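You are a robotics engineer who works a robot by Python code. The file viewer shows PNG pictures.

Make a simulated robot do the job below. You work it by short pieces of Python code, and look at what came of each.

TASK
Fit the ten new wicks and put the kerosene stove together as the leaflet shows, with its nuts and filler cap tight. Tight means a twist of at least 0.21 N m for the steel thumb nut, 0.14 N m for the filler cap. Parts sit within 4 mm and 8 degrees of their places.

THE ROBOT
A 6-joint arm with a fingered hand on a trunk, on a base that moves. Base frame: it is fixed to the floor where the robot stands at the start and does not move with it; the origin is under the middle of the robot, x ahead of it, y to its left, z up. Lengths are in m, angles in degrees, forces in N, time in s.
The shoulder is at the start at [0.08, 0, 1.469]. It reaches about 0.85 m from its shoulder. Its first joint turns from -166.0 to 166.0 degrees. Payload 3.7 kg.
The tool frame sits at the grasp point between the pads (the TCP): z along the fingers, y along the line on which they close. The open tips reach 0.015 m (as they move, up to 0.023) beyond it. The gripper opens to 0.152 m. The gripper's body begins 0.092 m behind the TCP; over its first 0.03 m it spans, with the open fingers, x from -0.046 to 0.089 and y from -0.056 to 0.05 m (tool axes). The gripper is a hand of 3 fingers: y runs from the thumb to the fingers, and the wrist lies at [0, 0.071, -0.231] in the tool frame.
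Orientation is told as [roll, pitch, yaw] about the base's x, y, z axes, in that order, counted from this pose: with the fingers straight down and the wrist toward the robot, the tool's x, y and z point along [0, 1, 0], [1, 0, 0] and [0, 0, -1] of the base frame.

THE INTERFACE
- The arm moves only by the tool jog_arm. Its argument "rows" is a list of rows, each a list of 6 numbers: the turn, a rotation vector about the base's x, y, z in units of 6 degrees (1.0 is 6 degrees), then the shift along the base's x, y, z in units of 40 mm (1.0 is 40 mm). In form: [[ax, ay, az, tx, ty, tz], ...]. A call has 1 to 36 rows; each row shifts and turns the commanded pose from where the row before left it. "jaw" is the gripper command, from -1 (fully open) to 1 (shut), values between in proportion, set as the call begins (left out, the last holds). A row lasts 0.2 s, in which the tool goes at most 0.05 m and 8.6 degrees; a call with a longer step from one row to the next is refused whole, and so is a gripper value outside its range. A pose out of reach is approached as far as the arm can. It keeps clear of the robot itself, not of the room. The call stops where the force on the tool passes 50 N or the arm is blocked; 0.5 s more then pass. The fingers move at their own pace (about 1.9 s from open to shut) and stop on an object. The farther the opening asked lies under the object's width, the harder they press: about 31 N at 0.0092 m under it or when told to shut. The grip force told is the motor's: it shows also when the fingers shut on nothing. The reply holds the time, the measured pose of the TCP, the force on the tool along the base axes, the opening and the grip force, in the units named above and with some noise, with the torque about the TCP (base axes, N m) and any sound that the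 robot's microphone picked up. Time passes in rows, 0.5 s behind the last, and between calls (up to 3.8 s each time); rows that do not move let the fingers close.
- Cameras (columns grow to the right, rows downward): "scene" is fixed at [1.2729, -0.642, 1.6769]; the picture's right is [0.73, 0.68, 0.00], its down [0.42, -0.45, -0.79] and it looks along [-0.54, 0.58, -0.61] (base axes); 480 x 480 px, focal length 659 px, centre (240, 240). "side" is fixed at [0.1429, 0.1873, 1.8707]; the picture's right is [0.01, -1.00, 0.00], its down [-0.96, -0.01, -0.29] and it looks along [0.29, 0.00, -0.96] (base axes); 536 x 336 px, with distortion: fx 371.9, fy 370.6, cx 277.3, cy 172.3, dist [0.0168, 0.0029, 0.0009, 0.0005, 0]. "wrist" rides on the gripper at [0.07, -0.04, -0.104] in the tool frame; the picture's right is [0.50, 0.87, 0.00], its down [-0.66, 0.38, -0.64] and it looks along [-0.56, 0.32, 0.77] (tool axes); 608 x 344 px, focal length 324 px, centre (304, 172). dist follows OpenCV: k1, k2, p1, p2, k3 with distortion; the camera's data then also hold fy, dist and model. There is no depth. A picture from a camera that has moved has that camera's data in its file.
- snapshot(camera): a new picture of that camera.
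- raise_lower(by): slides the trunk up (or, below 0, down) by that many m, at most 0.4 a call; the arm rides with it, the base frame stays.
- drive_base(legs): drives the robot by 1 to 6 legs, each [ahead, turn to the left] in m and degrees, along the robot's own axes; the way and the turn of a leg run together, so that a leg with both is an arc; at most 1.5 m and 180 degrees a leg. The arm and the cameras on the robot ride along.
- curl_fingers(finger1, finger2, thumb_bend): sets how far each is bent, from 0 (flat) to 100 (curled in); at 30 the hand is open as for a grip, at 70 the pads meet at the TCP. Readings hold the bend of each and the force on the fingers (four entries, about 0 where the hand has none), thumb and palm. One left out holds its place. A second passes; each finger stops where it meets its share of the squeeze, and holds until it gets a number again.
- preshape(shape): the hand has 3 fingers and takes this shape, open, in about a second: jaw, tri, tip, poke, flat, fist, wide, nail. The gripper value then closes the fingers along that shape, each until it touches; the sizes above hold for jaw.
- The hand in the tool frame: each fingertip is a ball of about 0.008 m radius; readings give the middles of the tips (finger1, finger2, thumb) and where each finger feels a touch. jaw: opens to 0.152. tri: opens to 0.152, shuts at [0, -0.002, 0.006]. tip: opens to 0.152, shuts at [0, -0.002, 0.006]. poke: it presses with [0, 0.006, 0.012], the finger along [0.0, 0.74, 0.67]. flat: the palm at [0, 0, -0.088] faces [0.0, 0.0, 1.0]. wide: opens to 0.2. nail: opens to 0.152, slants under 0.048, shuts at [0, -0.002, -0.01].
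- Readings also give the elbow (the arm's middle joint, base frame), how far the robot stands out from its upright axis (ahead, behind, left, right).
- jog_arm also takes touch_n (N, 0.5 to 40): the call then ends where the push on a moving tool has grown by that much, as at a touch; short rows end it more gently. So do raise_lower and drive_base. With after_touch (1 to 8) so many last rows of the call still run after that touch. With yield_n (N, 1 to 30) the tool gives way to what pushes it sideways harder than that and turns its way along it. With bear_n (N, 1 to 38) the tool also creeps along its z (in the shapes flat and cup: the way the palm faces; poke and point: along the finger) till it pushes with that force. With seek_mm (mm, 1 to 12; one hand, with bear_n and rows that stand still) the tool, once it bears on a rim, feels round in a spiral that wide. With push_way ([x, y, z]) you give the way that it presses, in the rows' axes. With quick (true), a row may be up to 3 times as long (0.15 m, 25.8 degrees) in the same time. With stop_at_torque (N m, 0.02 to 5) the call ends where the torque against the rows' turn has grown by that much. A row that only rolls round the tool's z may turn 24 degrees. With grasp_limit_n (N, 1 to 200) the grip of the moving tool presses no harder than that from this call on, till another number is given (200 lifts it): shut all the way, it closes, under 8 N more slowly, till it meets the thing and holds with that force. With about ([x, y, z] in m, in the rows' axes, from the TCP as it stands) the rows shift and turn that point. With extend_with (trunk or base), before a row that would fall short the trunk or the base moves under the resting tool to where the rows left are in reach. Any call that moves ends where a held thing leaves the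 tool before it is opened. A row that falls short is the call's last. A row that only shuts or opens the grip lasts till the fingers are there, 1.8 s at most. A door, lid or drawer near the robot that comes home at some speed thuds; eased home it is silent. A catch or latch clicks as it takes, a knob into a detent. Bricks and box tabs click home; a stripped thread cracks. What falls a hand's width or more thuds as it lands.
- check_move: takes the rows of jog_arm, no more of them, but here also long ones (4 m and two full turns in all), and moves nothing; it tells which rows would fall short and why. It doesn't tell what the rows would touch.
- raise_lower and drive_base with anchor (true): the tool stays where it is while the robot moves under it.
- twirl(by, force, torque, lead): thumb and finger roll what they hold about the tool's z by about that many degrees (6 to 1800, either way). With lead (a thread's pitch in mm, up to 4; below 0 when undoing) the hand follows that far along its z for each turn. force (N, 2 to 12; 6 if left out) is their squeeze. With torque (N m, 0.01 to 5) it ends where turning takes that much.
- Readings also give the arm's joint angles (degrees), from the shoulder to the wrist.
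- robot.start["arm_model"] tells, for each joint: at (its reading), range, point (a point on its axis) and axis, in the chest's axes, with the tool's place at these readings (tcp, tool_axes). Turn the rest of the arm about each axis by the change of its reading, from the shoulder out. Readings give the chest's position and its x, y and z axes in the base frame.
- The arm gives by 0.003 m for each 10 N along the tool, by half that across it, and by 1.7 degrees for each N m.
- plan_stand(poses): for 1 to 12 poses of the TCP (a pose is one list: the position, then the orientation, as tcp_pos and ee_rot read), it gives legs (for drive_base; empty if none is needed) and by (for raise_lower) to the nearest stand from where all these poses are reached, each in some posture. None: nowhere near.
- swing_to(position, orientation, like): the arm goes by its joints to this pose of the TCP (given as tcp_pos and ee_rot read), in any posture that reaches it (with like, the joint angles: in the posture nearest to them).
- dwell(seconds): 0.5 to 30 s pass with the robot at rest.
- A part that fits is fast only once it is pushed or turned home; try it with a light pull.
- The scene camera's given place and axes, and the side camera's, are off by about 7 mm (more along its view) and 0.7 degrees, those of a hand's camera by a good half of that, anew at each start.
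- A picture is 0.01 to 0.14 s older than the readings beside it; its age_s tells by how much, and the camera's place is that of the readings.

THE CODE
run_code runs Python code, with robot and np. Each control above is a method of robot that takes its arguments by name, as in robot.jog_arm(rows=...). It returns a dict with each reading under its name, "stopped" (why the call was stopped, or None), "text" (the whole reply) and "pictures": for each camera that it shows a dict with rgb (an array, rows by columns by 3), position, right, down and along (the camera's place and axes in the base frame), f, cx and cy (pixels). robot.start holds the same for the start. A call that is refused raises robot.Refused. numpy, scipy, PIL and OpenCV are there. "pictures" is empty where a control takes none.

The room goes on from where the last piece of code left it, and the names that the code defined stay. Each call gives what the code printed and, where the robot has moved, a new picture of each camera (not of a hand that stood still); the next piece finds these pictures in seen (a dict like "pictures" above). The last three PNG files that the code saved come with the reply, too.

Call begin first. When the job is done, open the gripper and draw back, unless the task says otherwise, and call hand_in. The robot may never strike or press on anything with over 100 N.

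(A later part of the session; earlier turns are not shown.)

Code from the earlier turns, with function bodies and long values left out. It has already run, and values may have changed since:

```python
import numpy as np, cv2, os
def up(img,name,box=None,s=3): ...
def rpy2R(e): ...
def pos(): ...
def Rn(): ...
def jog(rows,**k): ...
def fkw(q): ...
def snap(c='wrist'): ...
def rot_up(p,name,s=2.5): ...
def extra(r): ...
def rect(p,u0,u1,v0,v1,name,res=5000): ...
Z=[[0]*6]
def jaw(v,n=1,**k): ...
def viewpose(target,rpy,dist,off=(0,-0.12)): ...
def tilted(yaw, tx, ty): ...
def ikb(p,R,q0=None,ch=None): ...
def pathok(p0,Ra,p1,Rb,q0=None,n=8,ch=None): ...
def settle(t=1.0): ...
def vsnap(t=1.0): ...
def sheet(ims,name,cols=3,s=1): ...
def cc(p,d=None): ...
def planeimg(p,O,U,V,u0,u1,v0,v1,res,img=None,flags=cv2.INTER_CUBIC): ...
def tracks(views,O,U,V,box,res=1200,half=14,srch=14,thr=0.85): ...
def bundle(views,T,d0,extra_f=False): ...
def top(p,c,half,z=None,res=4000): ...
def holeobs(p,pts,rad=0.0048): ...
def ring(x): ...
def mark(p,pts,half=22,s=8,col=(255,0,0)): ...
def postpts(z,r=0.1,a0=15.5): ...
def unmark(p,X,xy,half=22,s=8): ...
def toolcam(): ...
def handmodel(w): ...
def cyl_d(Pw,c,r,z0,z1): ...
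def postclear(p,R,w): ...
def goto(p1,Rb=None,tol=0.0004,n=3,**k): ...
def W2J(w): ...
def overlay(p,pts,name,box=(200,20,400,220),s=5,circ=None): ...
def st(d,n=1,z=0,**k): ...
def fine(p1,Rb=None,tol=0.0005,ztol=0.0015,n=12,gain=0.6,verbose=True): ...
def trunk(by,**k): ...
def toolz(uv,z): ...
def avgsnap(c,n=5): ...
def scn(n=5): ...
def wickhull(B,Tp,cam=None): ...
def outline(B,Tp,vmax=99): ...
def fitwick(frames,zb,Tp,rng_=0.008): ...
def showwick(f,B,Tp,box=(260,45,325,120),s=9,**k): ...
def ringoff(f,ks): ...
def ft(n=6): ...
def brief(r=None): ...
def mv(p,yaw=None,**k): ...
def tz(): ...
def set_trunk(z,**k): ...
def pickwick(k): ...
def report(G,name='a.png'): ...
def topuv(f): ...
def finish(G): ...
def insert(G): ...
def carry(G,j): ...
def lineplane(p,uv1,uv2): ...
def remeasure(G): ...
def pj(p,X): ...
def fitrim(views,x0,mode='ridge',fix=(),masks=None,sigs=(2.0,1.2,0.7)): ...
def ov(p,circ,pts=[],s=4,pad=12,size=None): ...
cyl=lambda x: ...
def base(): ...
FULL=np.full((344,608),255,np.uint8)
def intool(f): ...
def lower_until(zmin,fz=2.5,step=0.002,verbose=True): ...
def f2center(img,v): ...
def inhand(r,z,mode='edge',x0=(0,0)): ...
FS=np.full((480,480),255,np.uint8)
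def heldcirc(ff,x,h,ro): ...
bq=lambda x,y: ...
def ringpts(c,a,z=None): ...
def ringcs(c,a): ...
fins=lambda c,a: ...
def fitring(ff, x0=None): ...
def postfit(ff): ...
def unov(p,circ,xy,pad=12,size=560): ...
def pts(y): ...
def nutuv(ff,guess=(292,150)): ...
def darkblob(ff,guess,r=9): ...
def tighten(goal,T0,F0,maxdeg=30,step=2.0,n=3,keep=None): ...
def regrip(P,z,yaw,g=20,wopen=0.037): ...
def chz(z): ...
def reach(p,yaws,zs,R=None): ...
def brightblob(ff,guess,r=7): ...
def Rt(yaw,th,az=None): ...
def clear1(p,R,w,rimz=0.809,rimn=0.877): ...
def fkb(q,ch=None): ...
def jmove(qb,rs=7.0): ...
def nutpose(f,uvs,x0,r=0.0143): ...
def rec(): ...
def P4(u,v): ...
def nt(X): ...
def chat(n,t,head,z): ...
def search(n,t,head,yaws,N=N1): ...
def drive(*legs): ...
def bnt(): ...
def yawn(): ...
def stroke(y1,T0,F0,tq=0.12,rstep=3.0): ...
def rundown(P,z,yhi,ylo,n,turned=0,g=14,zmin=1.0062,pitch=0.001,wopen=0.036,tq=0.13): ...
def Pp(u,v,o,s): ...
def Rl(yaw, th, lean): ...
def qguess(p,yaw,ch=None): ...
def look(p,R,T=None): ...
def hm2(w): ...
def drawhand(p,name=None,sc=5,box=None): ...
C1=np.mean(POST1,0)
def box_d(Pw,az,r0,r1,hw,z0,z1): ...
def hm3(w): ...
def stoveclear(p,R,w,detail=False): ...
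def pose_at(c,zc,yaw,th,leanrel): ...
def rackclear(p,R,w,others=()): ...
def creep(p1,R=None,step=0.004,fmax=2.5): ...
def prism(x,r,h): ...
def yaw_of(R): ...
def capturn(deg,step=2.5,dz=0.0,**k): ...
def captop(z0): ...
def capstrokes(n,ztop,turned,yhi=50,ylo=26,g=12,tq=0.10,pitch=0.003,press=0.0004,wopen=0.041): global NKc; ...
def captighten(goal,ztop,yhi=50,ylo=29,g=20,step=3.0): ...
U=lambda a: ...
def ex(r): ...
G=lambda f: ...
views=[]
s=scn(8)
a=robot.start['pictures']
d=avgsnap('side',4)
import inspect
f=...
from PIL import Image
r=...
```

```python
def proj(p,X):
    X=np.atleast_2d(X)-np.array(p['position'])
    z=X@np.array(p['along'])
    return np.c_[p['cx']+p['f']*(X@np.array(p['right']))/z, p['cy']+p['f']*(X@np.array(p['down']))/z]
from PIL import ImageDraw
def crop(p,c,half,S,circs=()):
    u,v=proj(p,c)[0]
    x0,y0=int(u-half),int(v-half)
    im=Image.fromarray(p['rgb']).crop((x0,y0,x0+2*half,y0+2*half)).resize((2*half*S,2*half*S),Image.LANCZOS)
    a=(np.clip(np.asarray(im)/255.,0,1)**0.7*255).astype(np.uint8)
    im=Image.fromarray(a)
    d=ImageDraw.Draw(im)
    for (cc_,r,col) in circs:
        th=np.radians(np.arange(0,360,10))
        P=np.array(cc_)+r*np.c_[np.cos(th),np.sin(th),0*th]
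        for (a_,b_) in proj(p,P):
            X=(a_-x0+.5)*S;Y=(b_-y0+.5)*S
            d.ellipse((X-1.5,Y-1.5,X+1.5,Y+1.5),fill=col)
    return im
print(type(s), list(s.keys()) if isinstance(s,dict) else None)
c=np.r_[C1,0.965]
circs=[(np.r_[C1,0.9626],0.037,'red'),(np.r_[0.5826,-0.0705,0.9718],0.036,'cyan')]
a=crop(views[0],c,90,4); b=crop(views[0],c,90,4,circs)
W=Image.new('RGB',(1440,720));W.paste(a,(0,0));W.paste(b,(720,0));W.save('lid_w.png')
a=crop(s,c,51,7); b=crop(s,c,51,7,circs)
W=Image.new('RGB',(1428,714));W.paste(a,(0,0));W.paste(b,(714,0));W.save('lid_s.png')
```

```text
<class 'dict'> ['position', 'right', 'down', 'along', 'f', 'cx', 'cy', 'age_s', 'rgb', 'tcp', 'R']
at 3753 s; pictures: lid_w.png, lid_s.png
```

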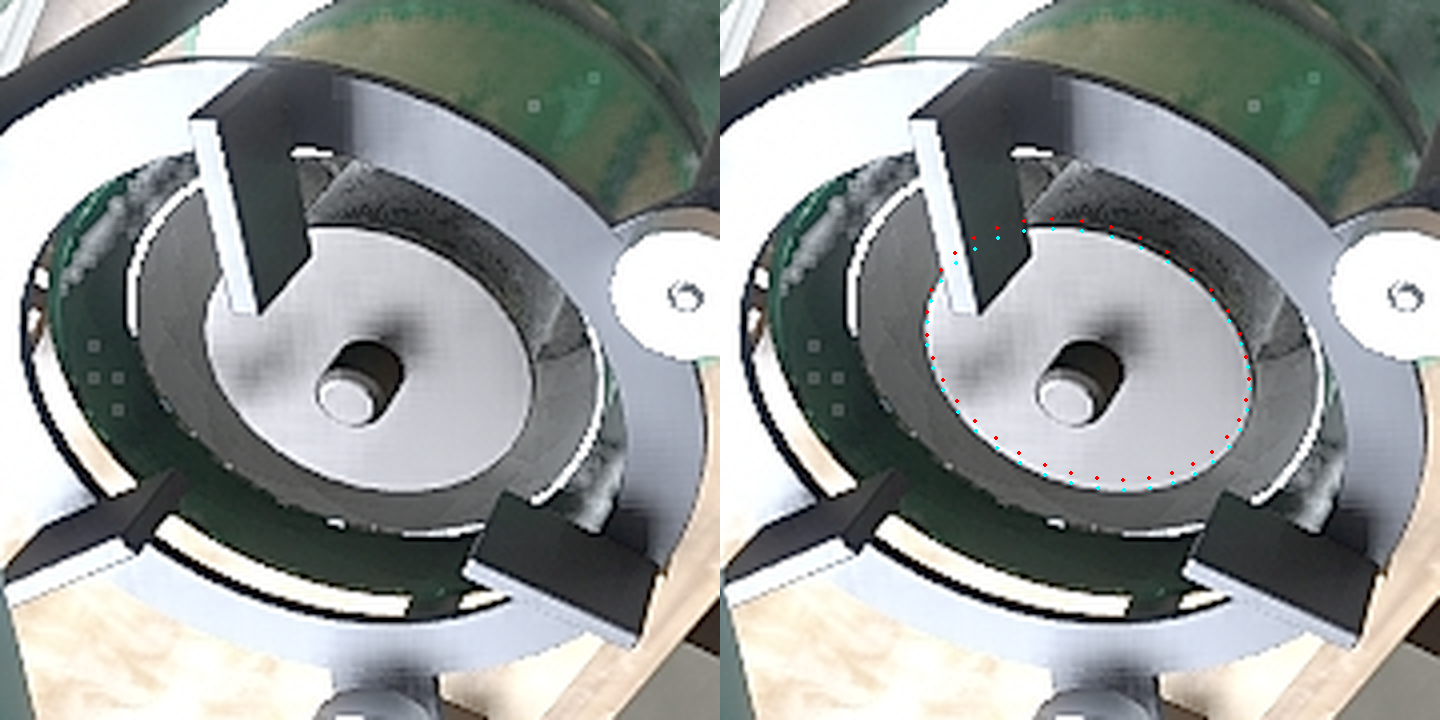

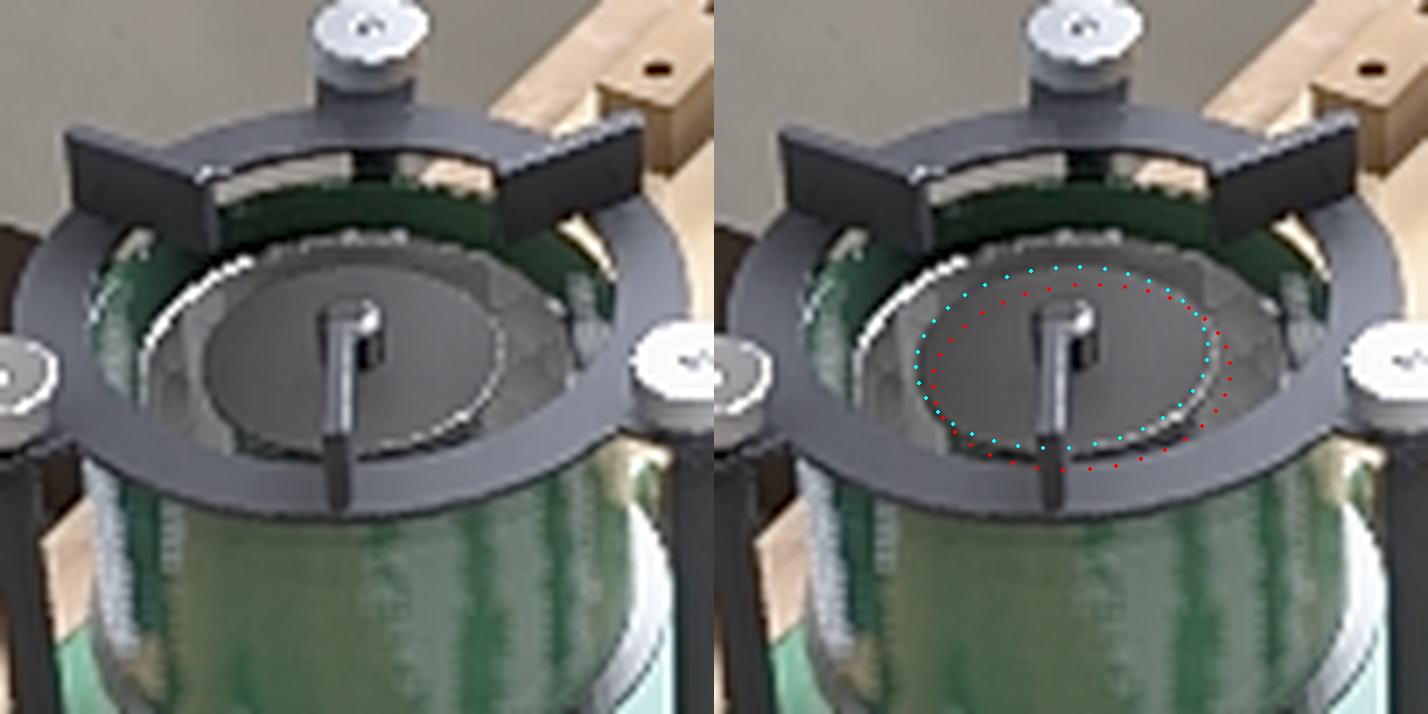

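```python
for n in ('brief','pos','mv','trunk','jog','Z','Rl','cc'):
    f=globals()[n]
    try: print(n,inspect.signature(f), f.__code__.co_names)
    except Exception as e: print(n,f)
r=robot.dwell(seconds=0.5)
print(r['text'])
v=vsnap()
print(v['tcp'],v['R'],v['position'],v['along'])
print(Rl(200,0,0)); print(Rl(200,15,0)); print(Rl(200,0,15))
```

```text
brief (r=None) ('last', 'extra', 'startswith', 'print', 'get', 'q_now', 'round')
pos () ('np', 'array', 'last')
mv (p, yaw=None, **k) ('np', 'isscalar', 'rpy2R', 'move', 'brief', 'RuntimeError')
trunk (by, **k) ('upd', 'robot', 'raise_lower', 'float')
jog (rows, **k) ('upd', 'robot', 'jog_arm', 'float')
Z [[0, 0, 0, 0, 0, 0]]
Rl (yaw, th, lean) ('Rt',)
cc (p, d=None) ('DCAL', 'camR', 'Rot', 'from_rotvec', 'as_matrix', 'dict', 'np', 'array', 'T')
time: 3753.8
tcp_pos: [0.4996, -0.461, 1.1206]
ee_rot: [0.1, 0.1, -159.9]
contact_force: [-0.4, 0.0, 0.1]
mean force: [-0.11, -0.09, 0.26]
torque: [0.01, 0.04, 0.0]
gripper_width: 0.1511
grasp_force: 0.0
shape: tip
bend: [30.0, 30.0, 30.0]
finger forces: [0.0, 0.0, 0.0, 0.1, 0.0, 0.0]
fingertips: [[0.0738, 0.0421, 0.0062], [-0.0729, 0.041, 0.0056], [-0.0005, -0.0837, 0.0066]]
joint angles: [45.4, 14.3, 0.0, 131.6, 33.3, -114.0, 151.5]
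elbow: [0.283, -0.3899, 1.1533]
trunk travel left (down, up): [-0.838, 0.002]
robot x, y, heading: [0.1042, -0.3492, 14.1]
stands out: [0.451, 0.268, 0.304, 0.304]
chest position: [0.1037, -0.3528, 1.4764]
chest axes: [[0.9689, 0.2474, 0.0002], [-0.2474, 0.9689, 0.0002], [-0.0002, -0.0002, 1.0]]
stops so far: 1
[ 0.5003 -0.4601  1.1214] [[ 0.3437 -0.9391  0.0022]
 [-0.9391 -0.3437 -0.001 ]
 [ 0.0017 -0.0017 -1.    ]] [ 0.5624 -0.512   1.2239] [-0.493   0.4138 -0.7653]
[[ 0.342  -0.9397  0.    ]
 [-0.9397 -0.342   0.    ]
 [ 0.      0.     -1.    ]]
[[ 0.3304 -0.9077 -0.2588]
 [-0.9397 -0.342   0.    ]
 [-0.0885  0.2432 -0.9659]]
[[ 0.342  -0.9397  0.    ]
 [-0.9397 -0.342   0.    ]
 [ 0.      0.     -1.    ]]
at 3755 s; pictures: scene, wrist, side
```

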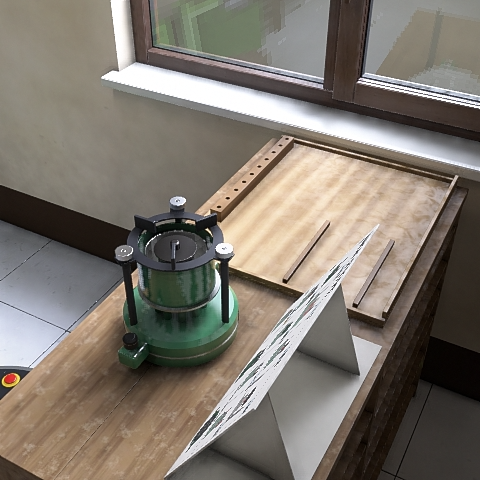

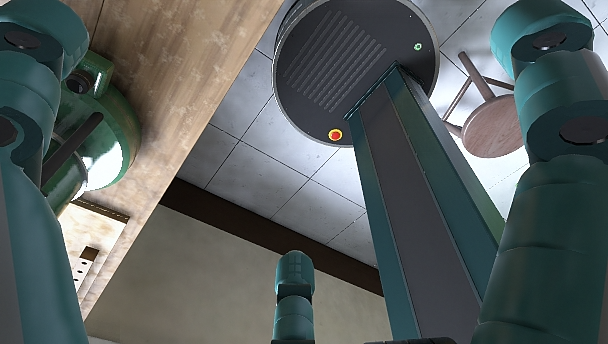

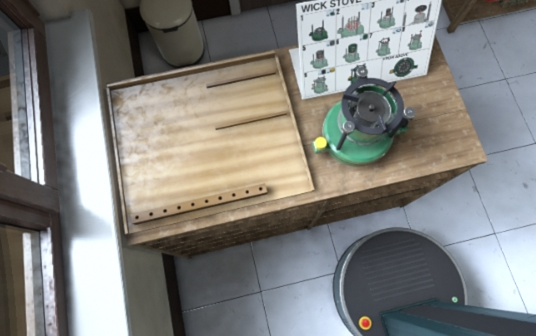

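```python
from scipy.spatial.transform import Rotation as Rot
R0=v['R']; p0=np.array(v['tcp'])
h=np.array(v['along']).copy(); h[2]=0; h/=np.linalg.norm(h)
ax=np.cross(np.array(v['along']),[0,0,-1.]); ax/=np.linalg.norm(ax)
for ang in (20,25,30):
    R1=Rot.from_rotvec(ax*np.radians(ang)).as_matrix()@R0
    cam=np.r_[C1,1.275]
    p1=cam-R1@np.array([0.07,-0.04,-0.104])
    tips=p1+v['tips']@R1.T
    print(ang,p1.round(3),tips.round(3).tolist(),(p1+R1@[0,0.071,-0.231]).round(3))
    N=12
    rows=[list(np.r_[ax*ang/6/4,0,0,(p1[2]-p0[2])/0.04/4])]*4+[list(np.r_[0,0,0,(p1-p0)[:2]/0.04/N,0])]*N
    print(robot.check_move(rows=[[float(x) for x in r_] for r_ in rows])['text'])
```

```text
20 [ 0.553 -0.039  1.15 ] [[0.538, -0.123, 1.159], [0.494, 0.011, 1.116], [0.631, -0.01, 1.158]] [ 0.427 -0.014  1.354]
would fall short: row 5, 6, 7, 8, 9, 10, 11 (row 5: joint 3 at its end (1 is at the shoulder); short by 0.035 m and 0.0 degrees; another posture of the arm reaches the last pose; with extend_with the robot looks for a place from which the rows are in reach)
fingertips at the last pose, as now bent (base frame): [[0.538, -0.122, 1.158], [0.494, 0.011, 1.115], [0.631, -0.01, 1.158]]
25 [ 0.561 -0.046  1.147] [[0.546, -0.129, 1.159], [0.505, 0.002, 1.106], [0.639, -0.016, 1.158]] [ 0.422 -0.01   1.341]
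would fall short: row 4, 5, 6, 7, 8, 14, 15, 16 (row 4: joint 3 at its end (1 is at the shoulder); short by 0.004 m and 3.0 degrees; another posture of the arm reaches the last pose; with extend_with the robot looks for a place from which the rows are in reach)
fingertips at the last pose, as now bent (base frame): [[0.545, -0.128, 1.159], [0.505, 0.002, 1.105], [0.639, -0.017, 1.159]]
30 [ 0.57  -0.053  1.145] [[0.553, -0.136, 1.161], [0.517, -0.008, 1.098], [0.646, -0.023, 1.16]] [ 0.418 -0.007  1.327]
would fall short: row 4, 5, 6, 7, 14, 15, 16 (row 4: joint 3 at its end (1 is at the shoulder); short by 0.006 m and 7.0 degrees; another posture of the arm reaches the last pose; with extend_with the robot looks for a place from which the rows are in reach)
fingertips at the last pose, as now bent (base frame): [[0.553, -0.135, 1.16], [0.516, -0.008, 1.097], [0.647, -0.023, 1.16]]
at 3755 s; pictures: scene, wrist, side
```

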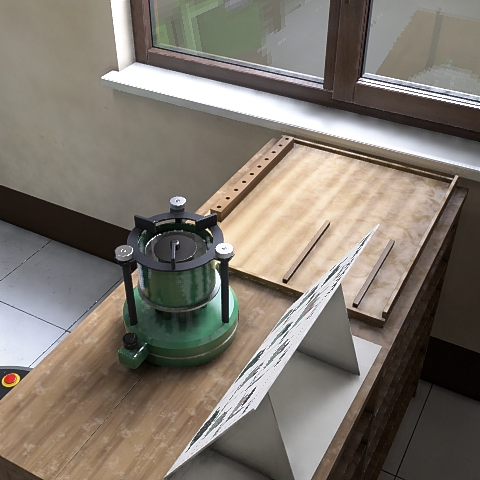

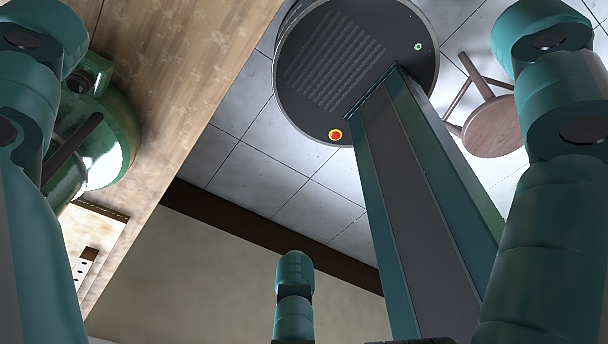

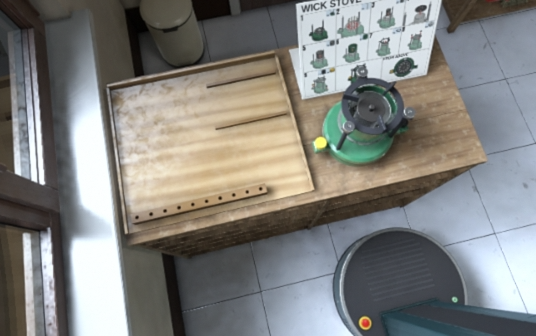

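```python
def seg(dp,rv):
    n=int(max(1,np.ceil(max(np.linalg.norm(dp)/0.03,np.linalg.norm(rv)/5))))
    return [[float(x) for x in np.r_[np.array(rv)/6/n,np.array(dp)/0.04/n]]]*n
plans={}
for ang in (20,24):
  for cz in (1.25,1.26):
    R1=Rot.from_rotvec(ax*np.radians(ang)).as_matrix()@R0
    cam=np.r_[C1,cz]
    p1=cam-R1@np.array([0.07,-0.04,-0.104])
    pm=np.array([0.585,-0.30,p1[2]])
    rows=seg(pm-p0,[0,0,0])+seg(p1-pm,ax*ang)
    t=robot.check_move(rows=rows)['text']
    plans[(ang,cz)]=(rows,p1,R1)
    print(ang,cz,p1.round(3),len(rows),t)
```

```text
20 1.25 [ 0.553 -0.039  1.125] 16 would fall short: row 10, 11, 12, 13, 14, 15, 16 (row 10: joint 6 at its end (1 is at the shoulder); short by 0.031 m and 2.0 degrees; another posture of the arm reaches the last pose; with extend_with the robot looks for a place from which the rows are in reach)
fingertips at the last pose, as now bent (base frame): [[0.537, -0.121, 1.134], [0.494, 0.011, 1.09], [0.631, -0.01, 1.133]]
20 1.26 [ 0.553 -0.039  1.135] 16 would fall short: row 9, 10, 11, 12, 13, 14, 15, 16 (row 9: joint 6 at its end (1 is at the shoulder); short by 0.006 m and 0.0 degrees; another posture of the arm reaches the last pose; with extend_with the robot looks for a place from which the rows are in reach)
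fingertips at the last pose, as now bent (base frame): [[0.537, -0.121, 1.143], [0.494, 0.011, 1.1], [0.631, -0.01, 1.143]]
24 1.25 [ 0.559 -0.045  1.122] 16 would fall short: row 10, 11, 12, 13, 14, 15, 16 (row 10: joint 6 at its end (1 is at the shoulder); short by 0.028 m and 2.0 degrees; another posture of the arm reaches the last pose; with extend_with the robot looks for a place from which the rows are in reach)
fingertips at the last pose, as now bent (base frame): [[0.543, -0.126, 1.134], [0.502, 0.004, 1.082], [0.637, -0.015, 1.134]]
24 1.26 [ 0.559 -0.045  1.132] 16 would fall short: row 10, 11, 12, 13, 14, 15, 16 (row 10: joint 6 at its end (1 is at the shoulder); short by 0.028 m and 2.0 degrees; another posture of the arm reaches the last pose; with extend_with the robot looks for a place from which the rows are in reach)
fingertips at the last pose, as now bent (base frame): [[0.543, -0.126, 1.143], [0.502, 0.004, 1.092], [0.637, -0.015, 1.143]]
at 3755 s; pictures: scene, wrist, side
```

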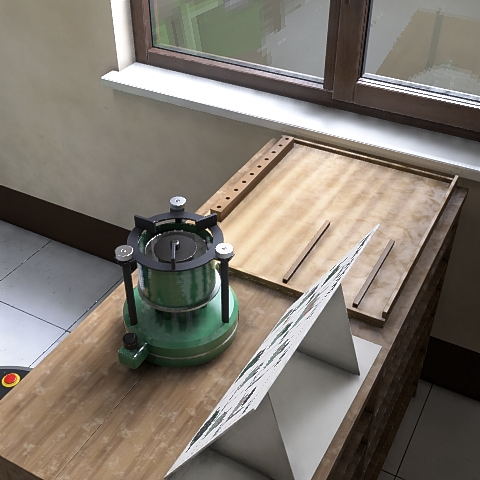

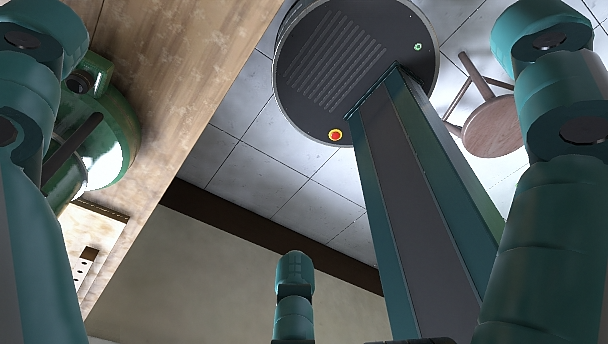

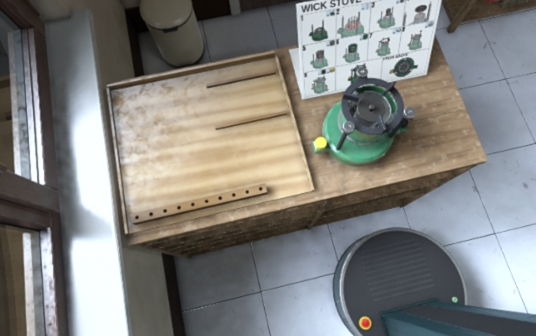

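```python
plans={}
for dy in (40,60):
  for ang in (22,26):
    cz=1.26
    Ry=Rot.from_rotvec([0,0,np.radians(dy)]).as_matrix()
    ax2=Ry@ax
    R1=Rot.from_rotvec(ax2*np.radians(ang)).as_matrix()@Ry@R0
    cam=np.r_[C1,cz]
    p1=cam-R1@np.array([0.07,-0.04,-0.104])
    pm=np.array([0.57,-0.32,p1[2]])
    rows=seg(pm-p0,[0,0,dy])+seg(p1-pm,ax2*ang)
    t=robot.check_move(rows=rows)['text']
    plans[(dy,ang)]=(rows,p1,R1,pm)
    print(dy,ang,p1.round(3),len(rows),t)
```

```text
40 22 [ 0.547 -0.065  1.133] 17 would fall short: row 5, 8 (row 5: joint 5 at its end (1 is at the shoulder); short by 0.019 m and 5.0 degrees; another posture of the arm reaches the last pose; with extend_with the robot looks for a place from which the rows are in reach)
fingertips at the last pose, as now bent (base frame): [[0.588, -0.138, 1.143], [0.471, -0.064, 1.096], [0.589, 0.008, 1.143]]
40 26 [ 0.556 -0.065  1.131] 17 would fall short: row 6 (row 6: joint 5 at its end (1 is at the shoulder); short by 0.019 m and 5.0 degrees; another posture of the arm reaches the last pose; with extend_with the robot looks for a place from which the rows are in reach)
fingertips at the last pose, as now bent (base frame): [[0.596, -0.138, 1.144], [0.483, -0.064, 1.088], [0.597, 0.008, 1.144]]
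60 22 [ 0.549 -0.077  1.133] 21 would fall short: row 3, 4, 5, 6, 7, 8, 9, 10, 11, 12 (row 3: joint 5 at its end (1 is at the shoulder); short by 0.012 m and 5.0 degrees; another posture of the arm reaches the last pose; with extend_with the robot looks for a place from which the rows are in reach)
fingertips at the last pose, as now bent (base frame): [[0.612, -0.131, 1.143], [0.478, -0.102, 1.096], [0.563, 0.006, 1.144]]
60 26 [ 0.558 -0.074  1.131] 21 would fall short: row 3, 4, 5, 6, 7, 8, 9, 10, 11, 12 (row 3: joint 5 at its end (1 is at the shoulder); short by 0.006 m and 3.0 degrees; another posture of the arm reaches the last pose; with extend_with the robot looks for a place from which the rows are in reach)
fingertips at the last pose, as now bent (base frame): [[0.621, -0.128, 1.144], [0.489, -0.098, 1.088], [0.571, 0.009, 1.144]]
at 3755 s; pictures: scene, wrist, side
```

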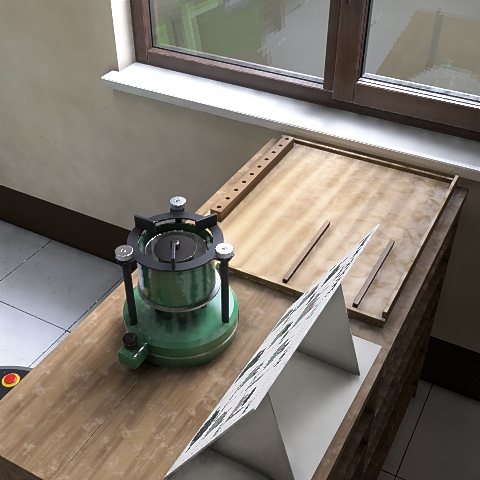

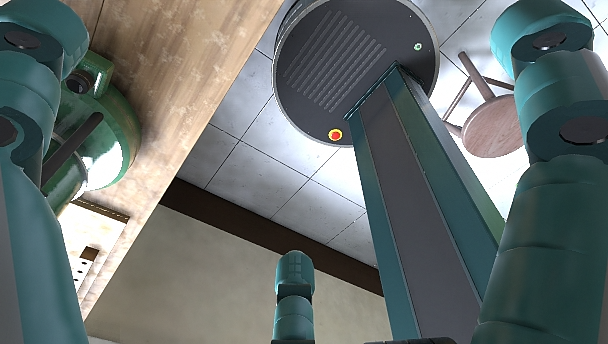

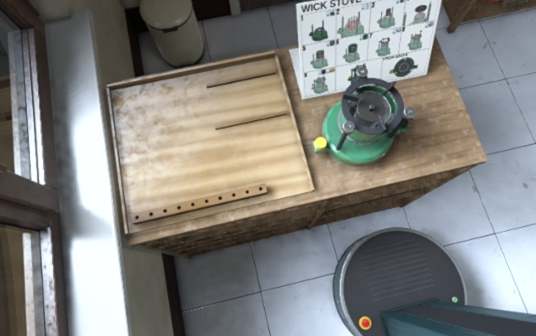

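```python
def Rq(dy,ang):
    Ry=Rot.from_rotvec([0,0,np.radians(dy)]).as_matrix()
    return Rot.from_rotvec((Ry@ax)*np.radians(ang)).as_matrix()@Ry@R0
def rv(Ra,Rb): return np.degrees(Rot.from_matrix(Rb@Ra.T).as_rotvec())
R1=Rq(40,26); p1=np.r_[C1,1.26]-R1@np.array([0.07,-0.04,-0.104])
good=None
for dym,am in ((12,10),(5,10),(20,14),(10,5)):
    Rm=Rq(dym,am); pm=np.array([0.575,-0.30,p1[2]])
    rows=seg(pm-p0,rv(R0,Rm))+seg(p1-pm,rv(Rm,R1))
    t=robot.check_move(rows=rows)['text']
    print(dym,am,t)
    if 'fall short' not in t.split('\n')[0] or t.startswith('no '):
        good=rows; break
if good:
    r=robot.jog_arm(rows=good,touch_n=6)
    print(r['text'])
    top=vsnap()
    print(top['position'],top['along'])
    crop(top,np.r_[C1,0.965],110,4).save('top.png')
```

```text
12 10 every row is in reach
fingertips at the last pose, as now bent (base frame): [[0.596, -0.138, 1.144], [0.483, -0.064, 1.088], [0.597, 0.008, 1.144]]
time: 3771.8
tcp_pos: [0.5561, -0.0639, 1.1304]
ee_rot: [22.9, 13.0, -117.9]
contact_force: [-0.3, 0.0, -1.0]
torque: [0.02, 0.0, -0.01]
gripper_width: 0.1511
grasp_force: 0.1
shape: tip
bend: [30.0, 30.0, 30.0]
finger forces: [0.0, 0.0, 0.1, 0.1, 0.1, 0.0]
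fingertips: [[0.0738, 0.0421, 0.0062], [-0.0729, 0.041, 0.0056], [-0.0005, -0.0837, 0.0066]]
joint angles: [-26.4, 13.7, 0.0, 123.7, 0.5, -80.4, 152.8]
elbow: [0.2695, -0.2566, 1.1522]
joints allow a turn about the tool's z of: [10.0, -60.0]
trunk travel left (down, up): [-0.838, 0.002]
robot x, y, heading: [0.1042, -0.3492, 14.1]
stands out: [0.582, 0.268, 0.304, 0.304]
chest position: [0.1049, -0.352, 1.4769]
chest axes: [[0.9689, 0.2474, 0.0], [-0.2474, 0.9689, 0.0], [-0.0001, 0.0, 1.0]]
stops so far: 1
[ 0.5825 -0.0645  1.2592] [-0.2399  0.0071 -0.9708]
at 3773 s; pictures: scene, wrist, side, top.png
```

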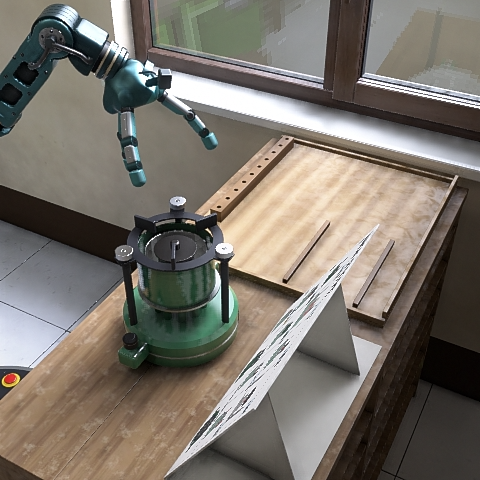

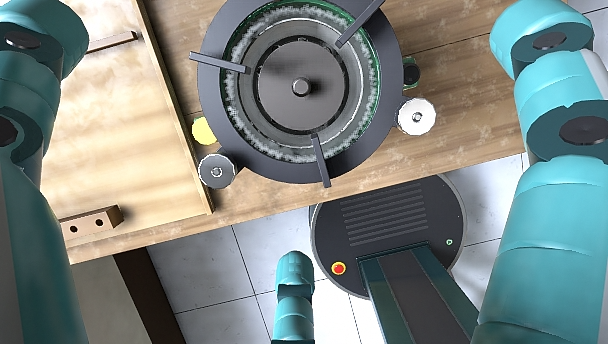

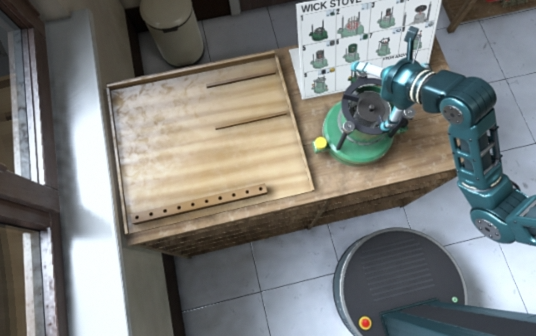

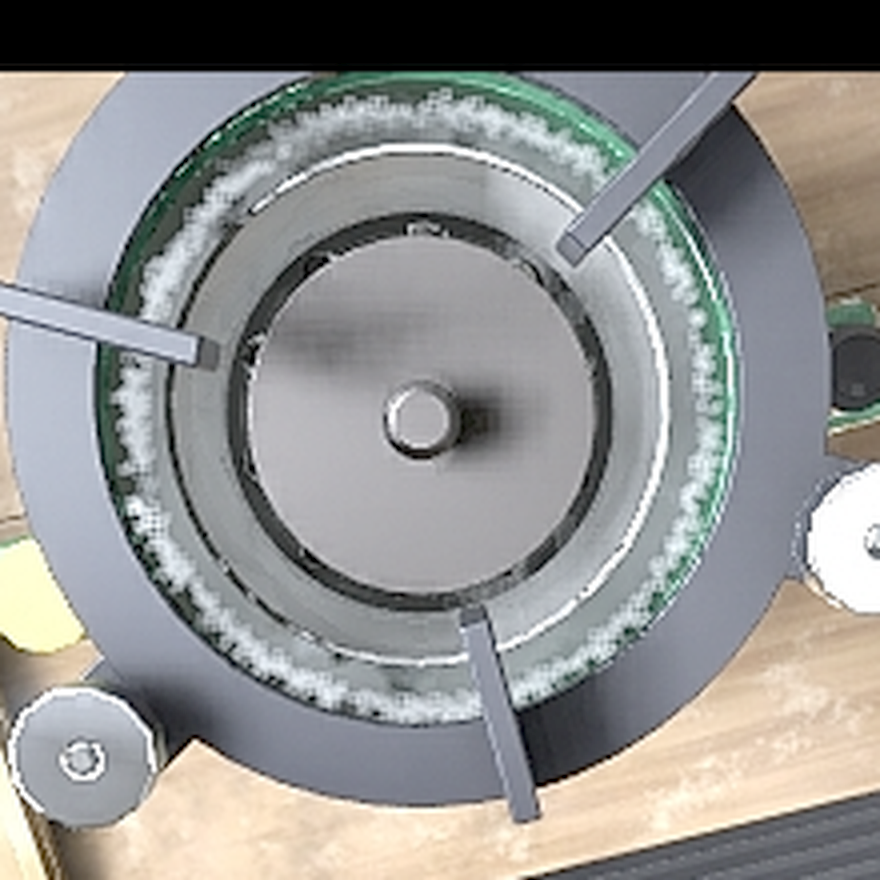

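```python
back=[[-x for x in r_] for r_ in good[::-1]]
t=robot.check_move(rows=back)['text']; print(t)
if t.startswith('every row'):
    r=robot.jog_arm(rows=back,jaw=-1,touch_n=6)
    print(r['stopped'],r['tcp_pos'],r['gripper_width'],r['contact_force'])
```

```text
every row is in reach
fingertips at the last pose, as now bent (base frame): [[0.485, -0.543, 1.115], [0.436, -0.406, 1.115], [0.579, -0.432, 1.115]]
None [0.5005, -0.4603, 1.1209] 0.1511 [0.1, 1.2, -0.2]
at 3790 s; pictures: scene, wrist, side
```

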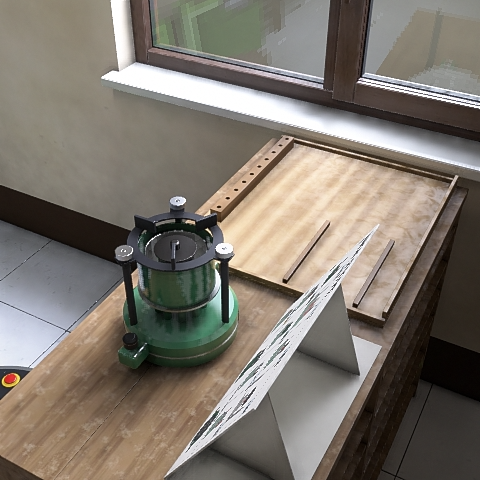

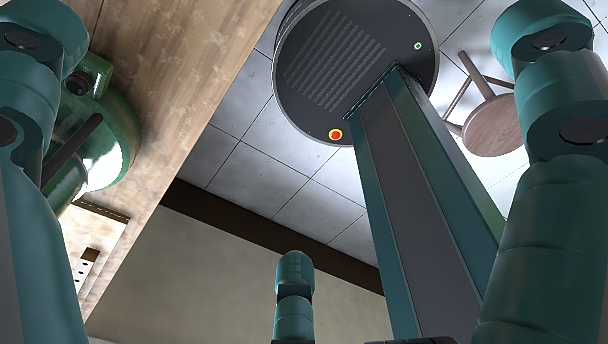

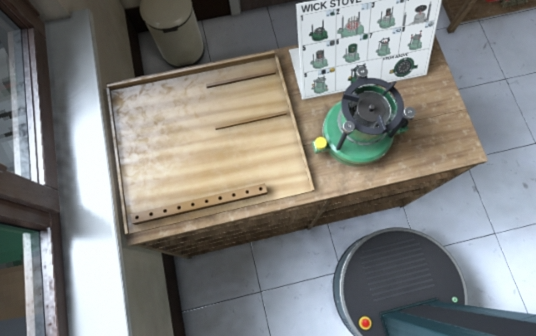

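Request:
hand_in()

```text
Handed in.
```

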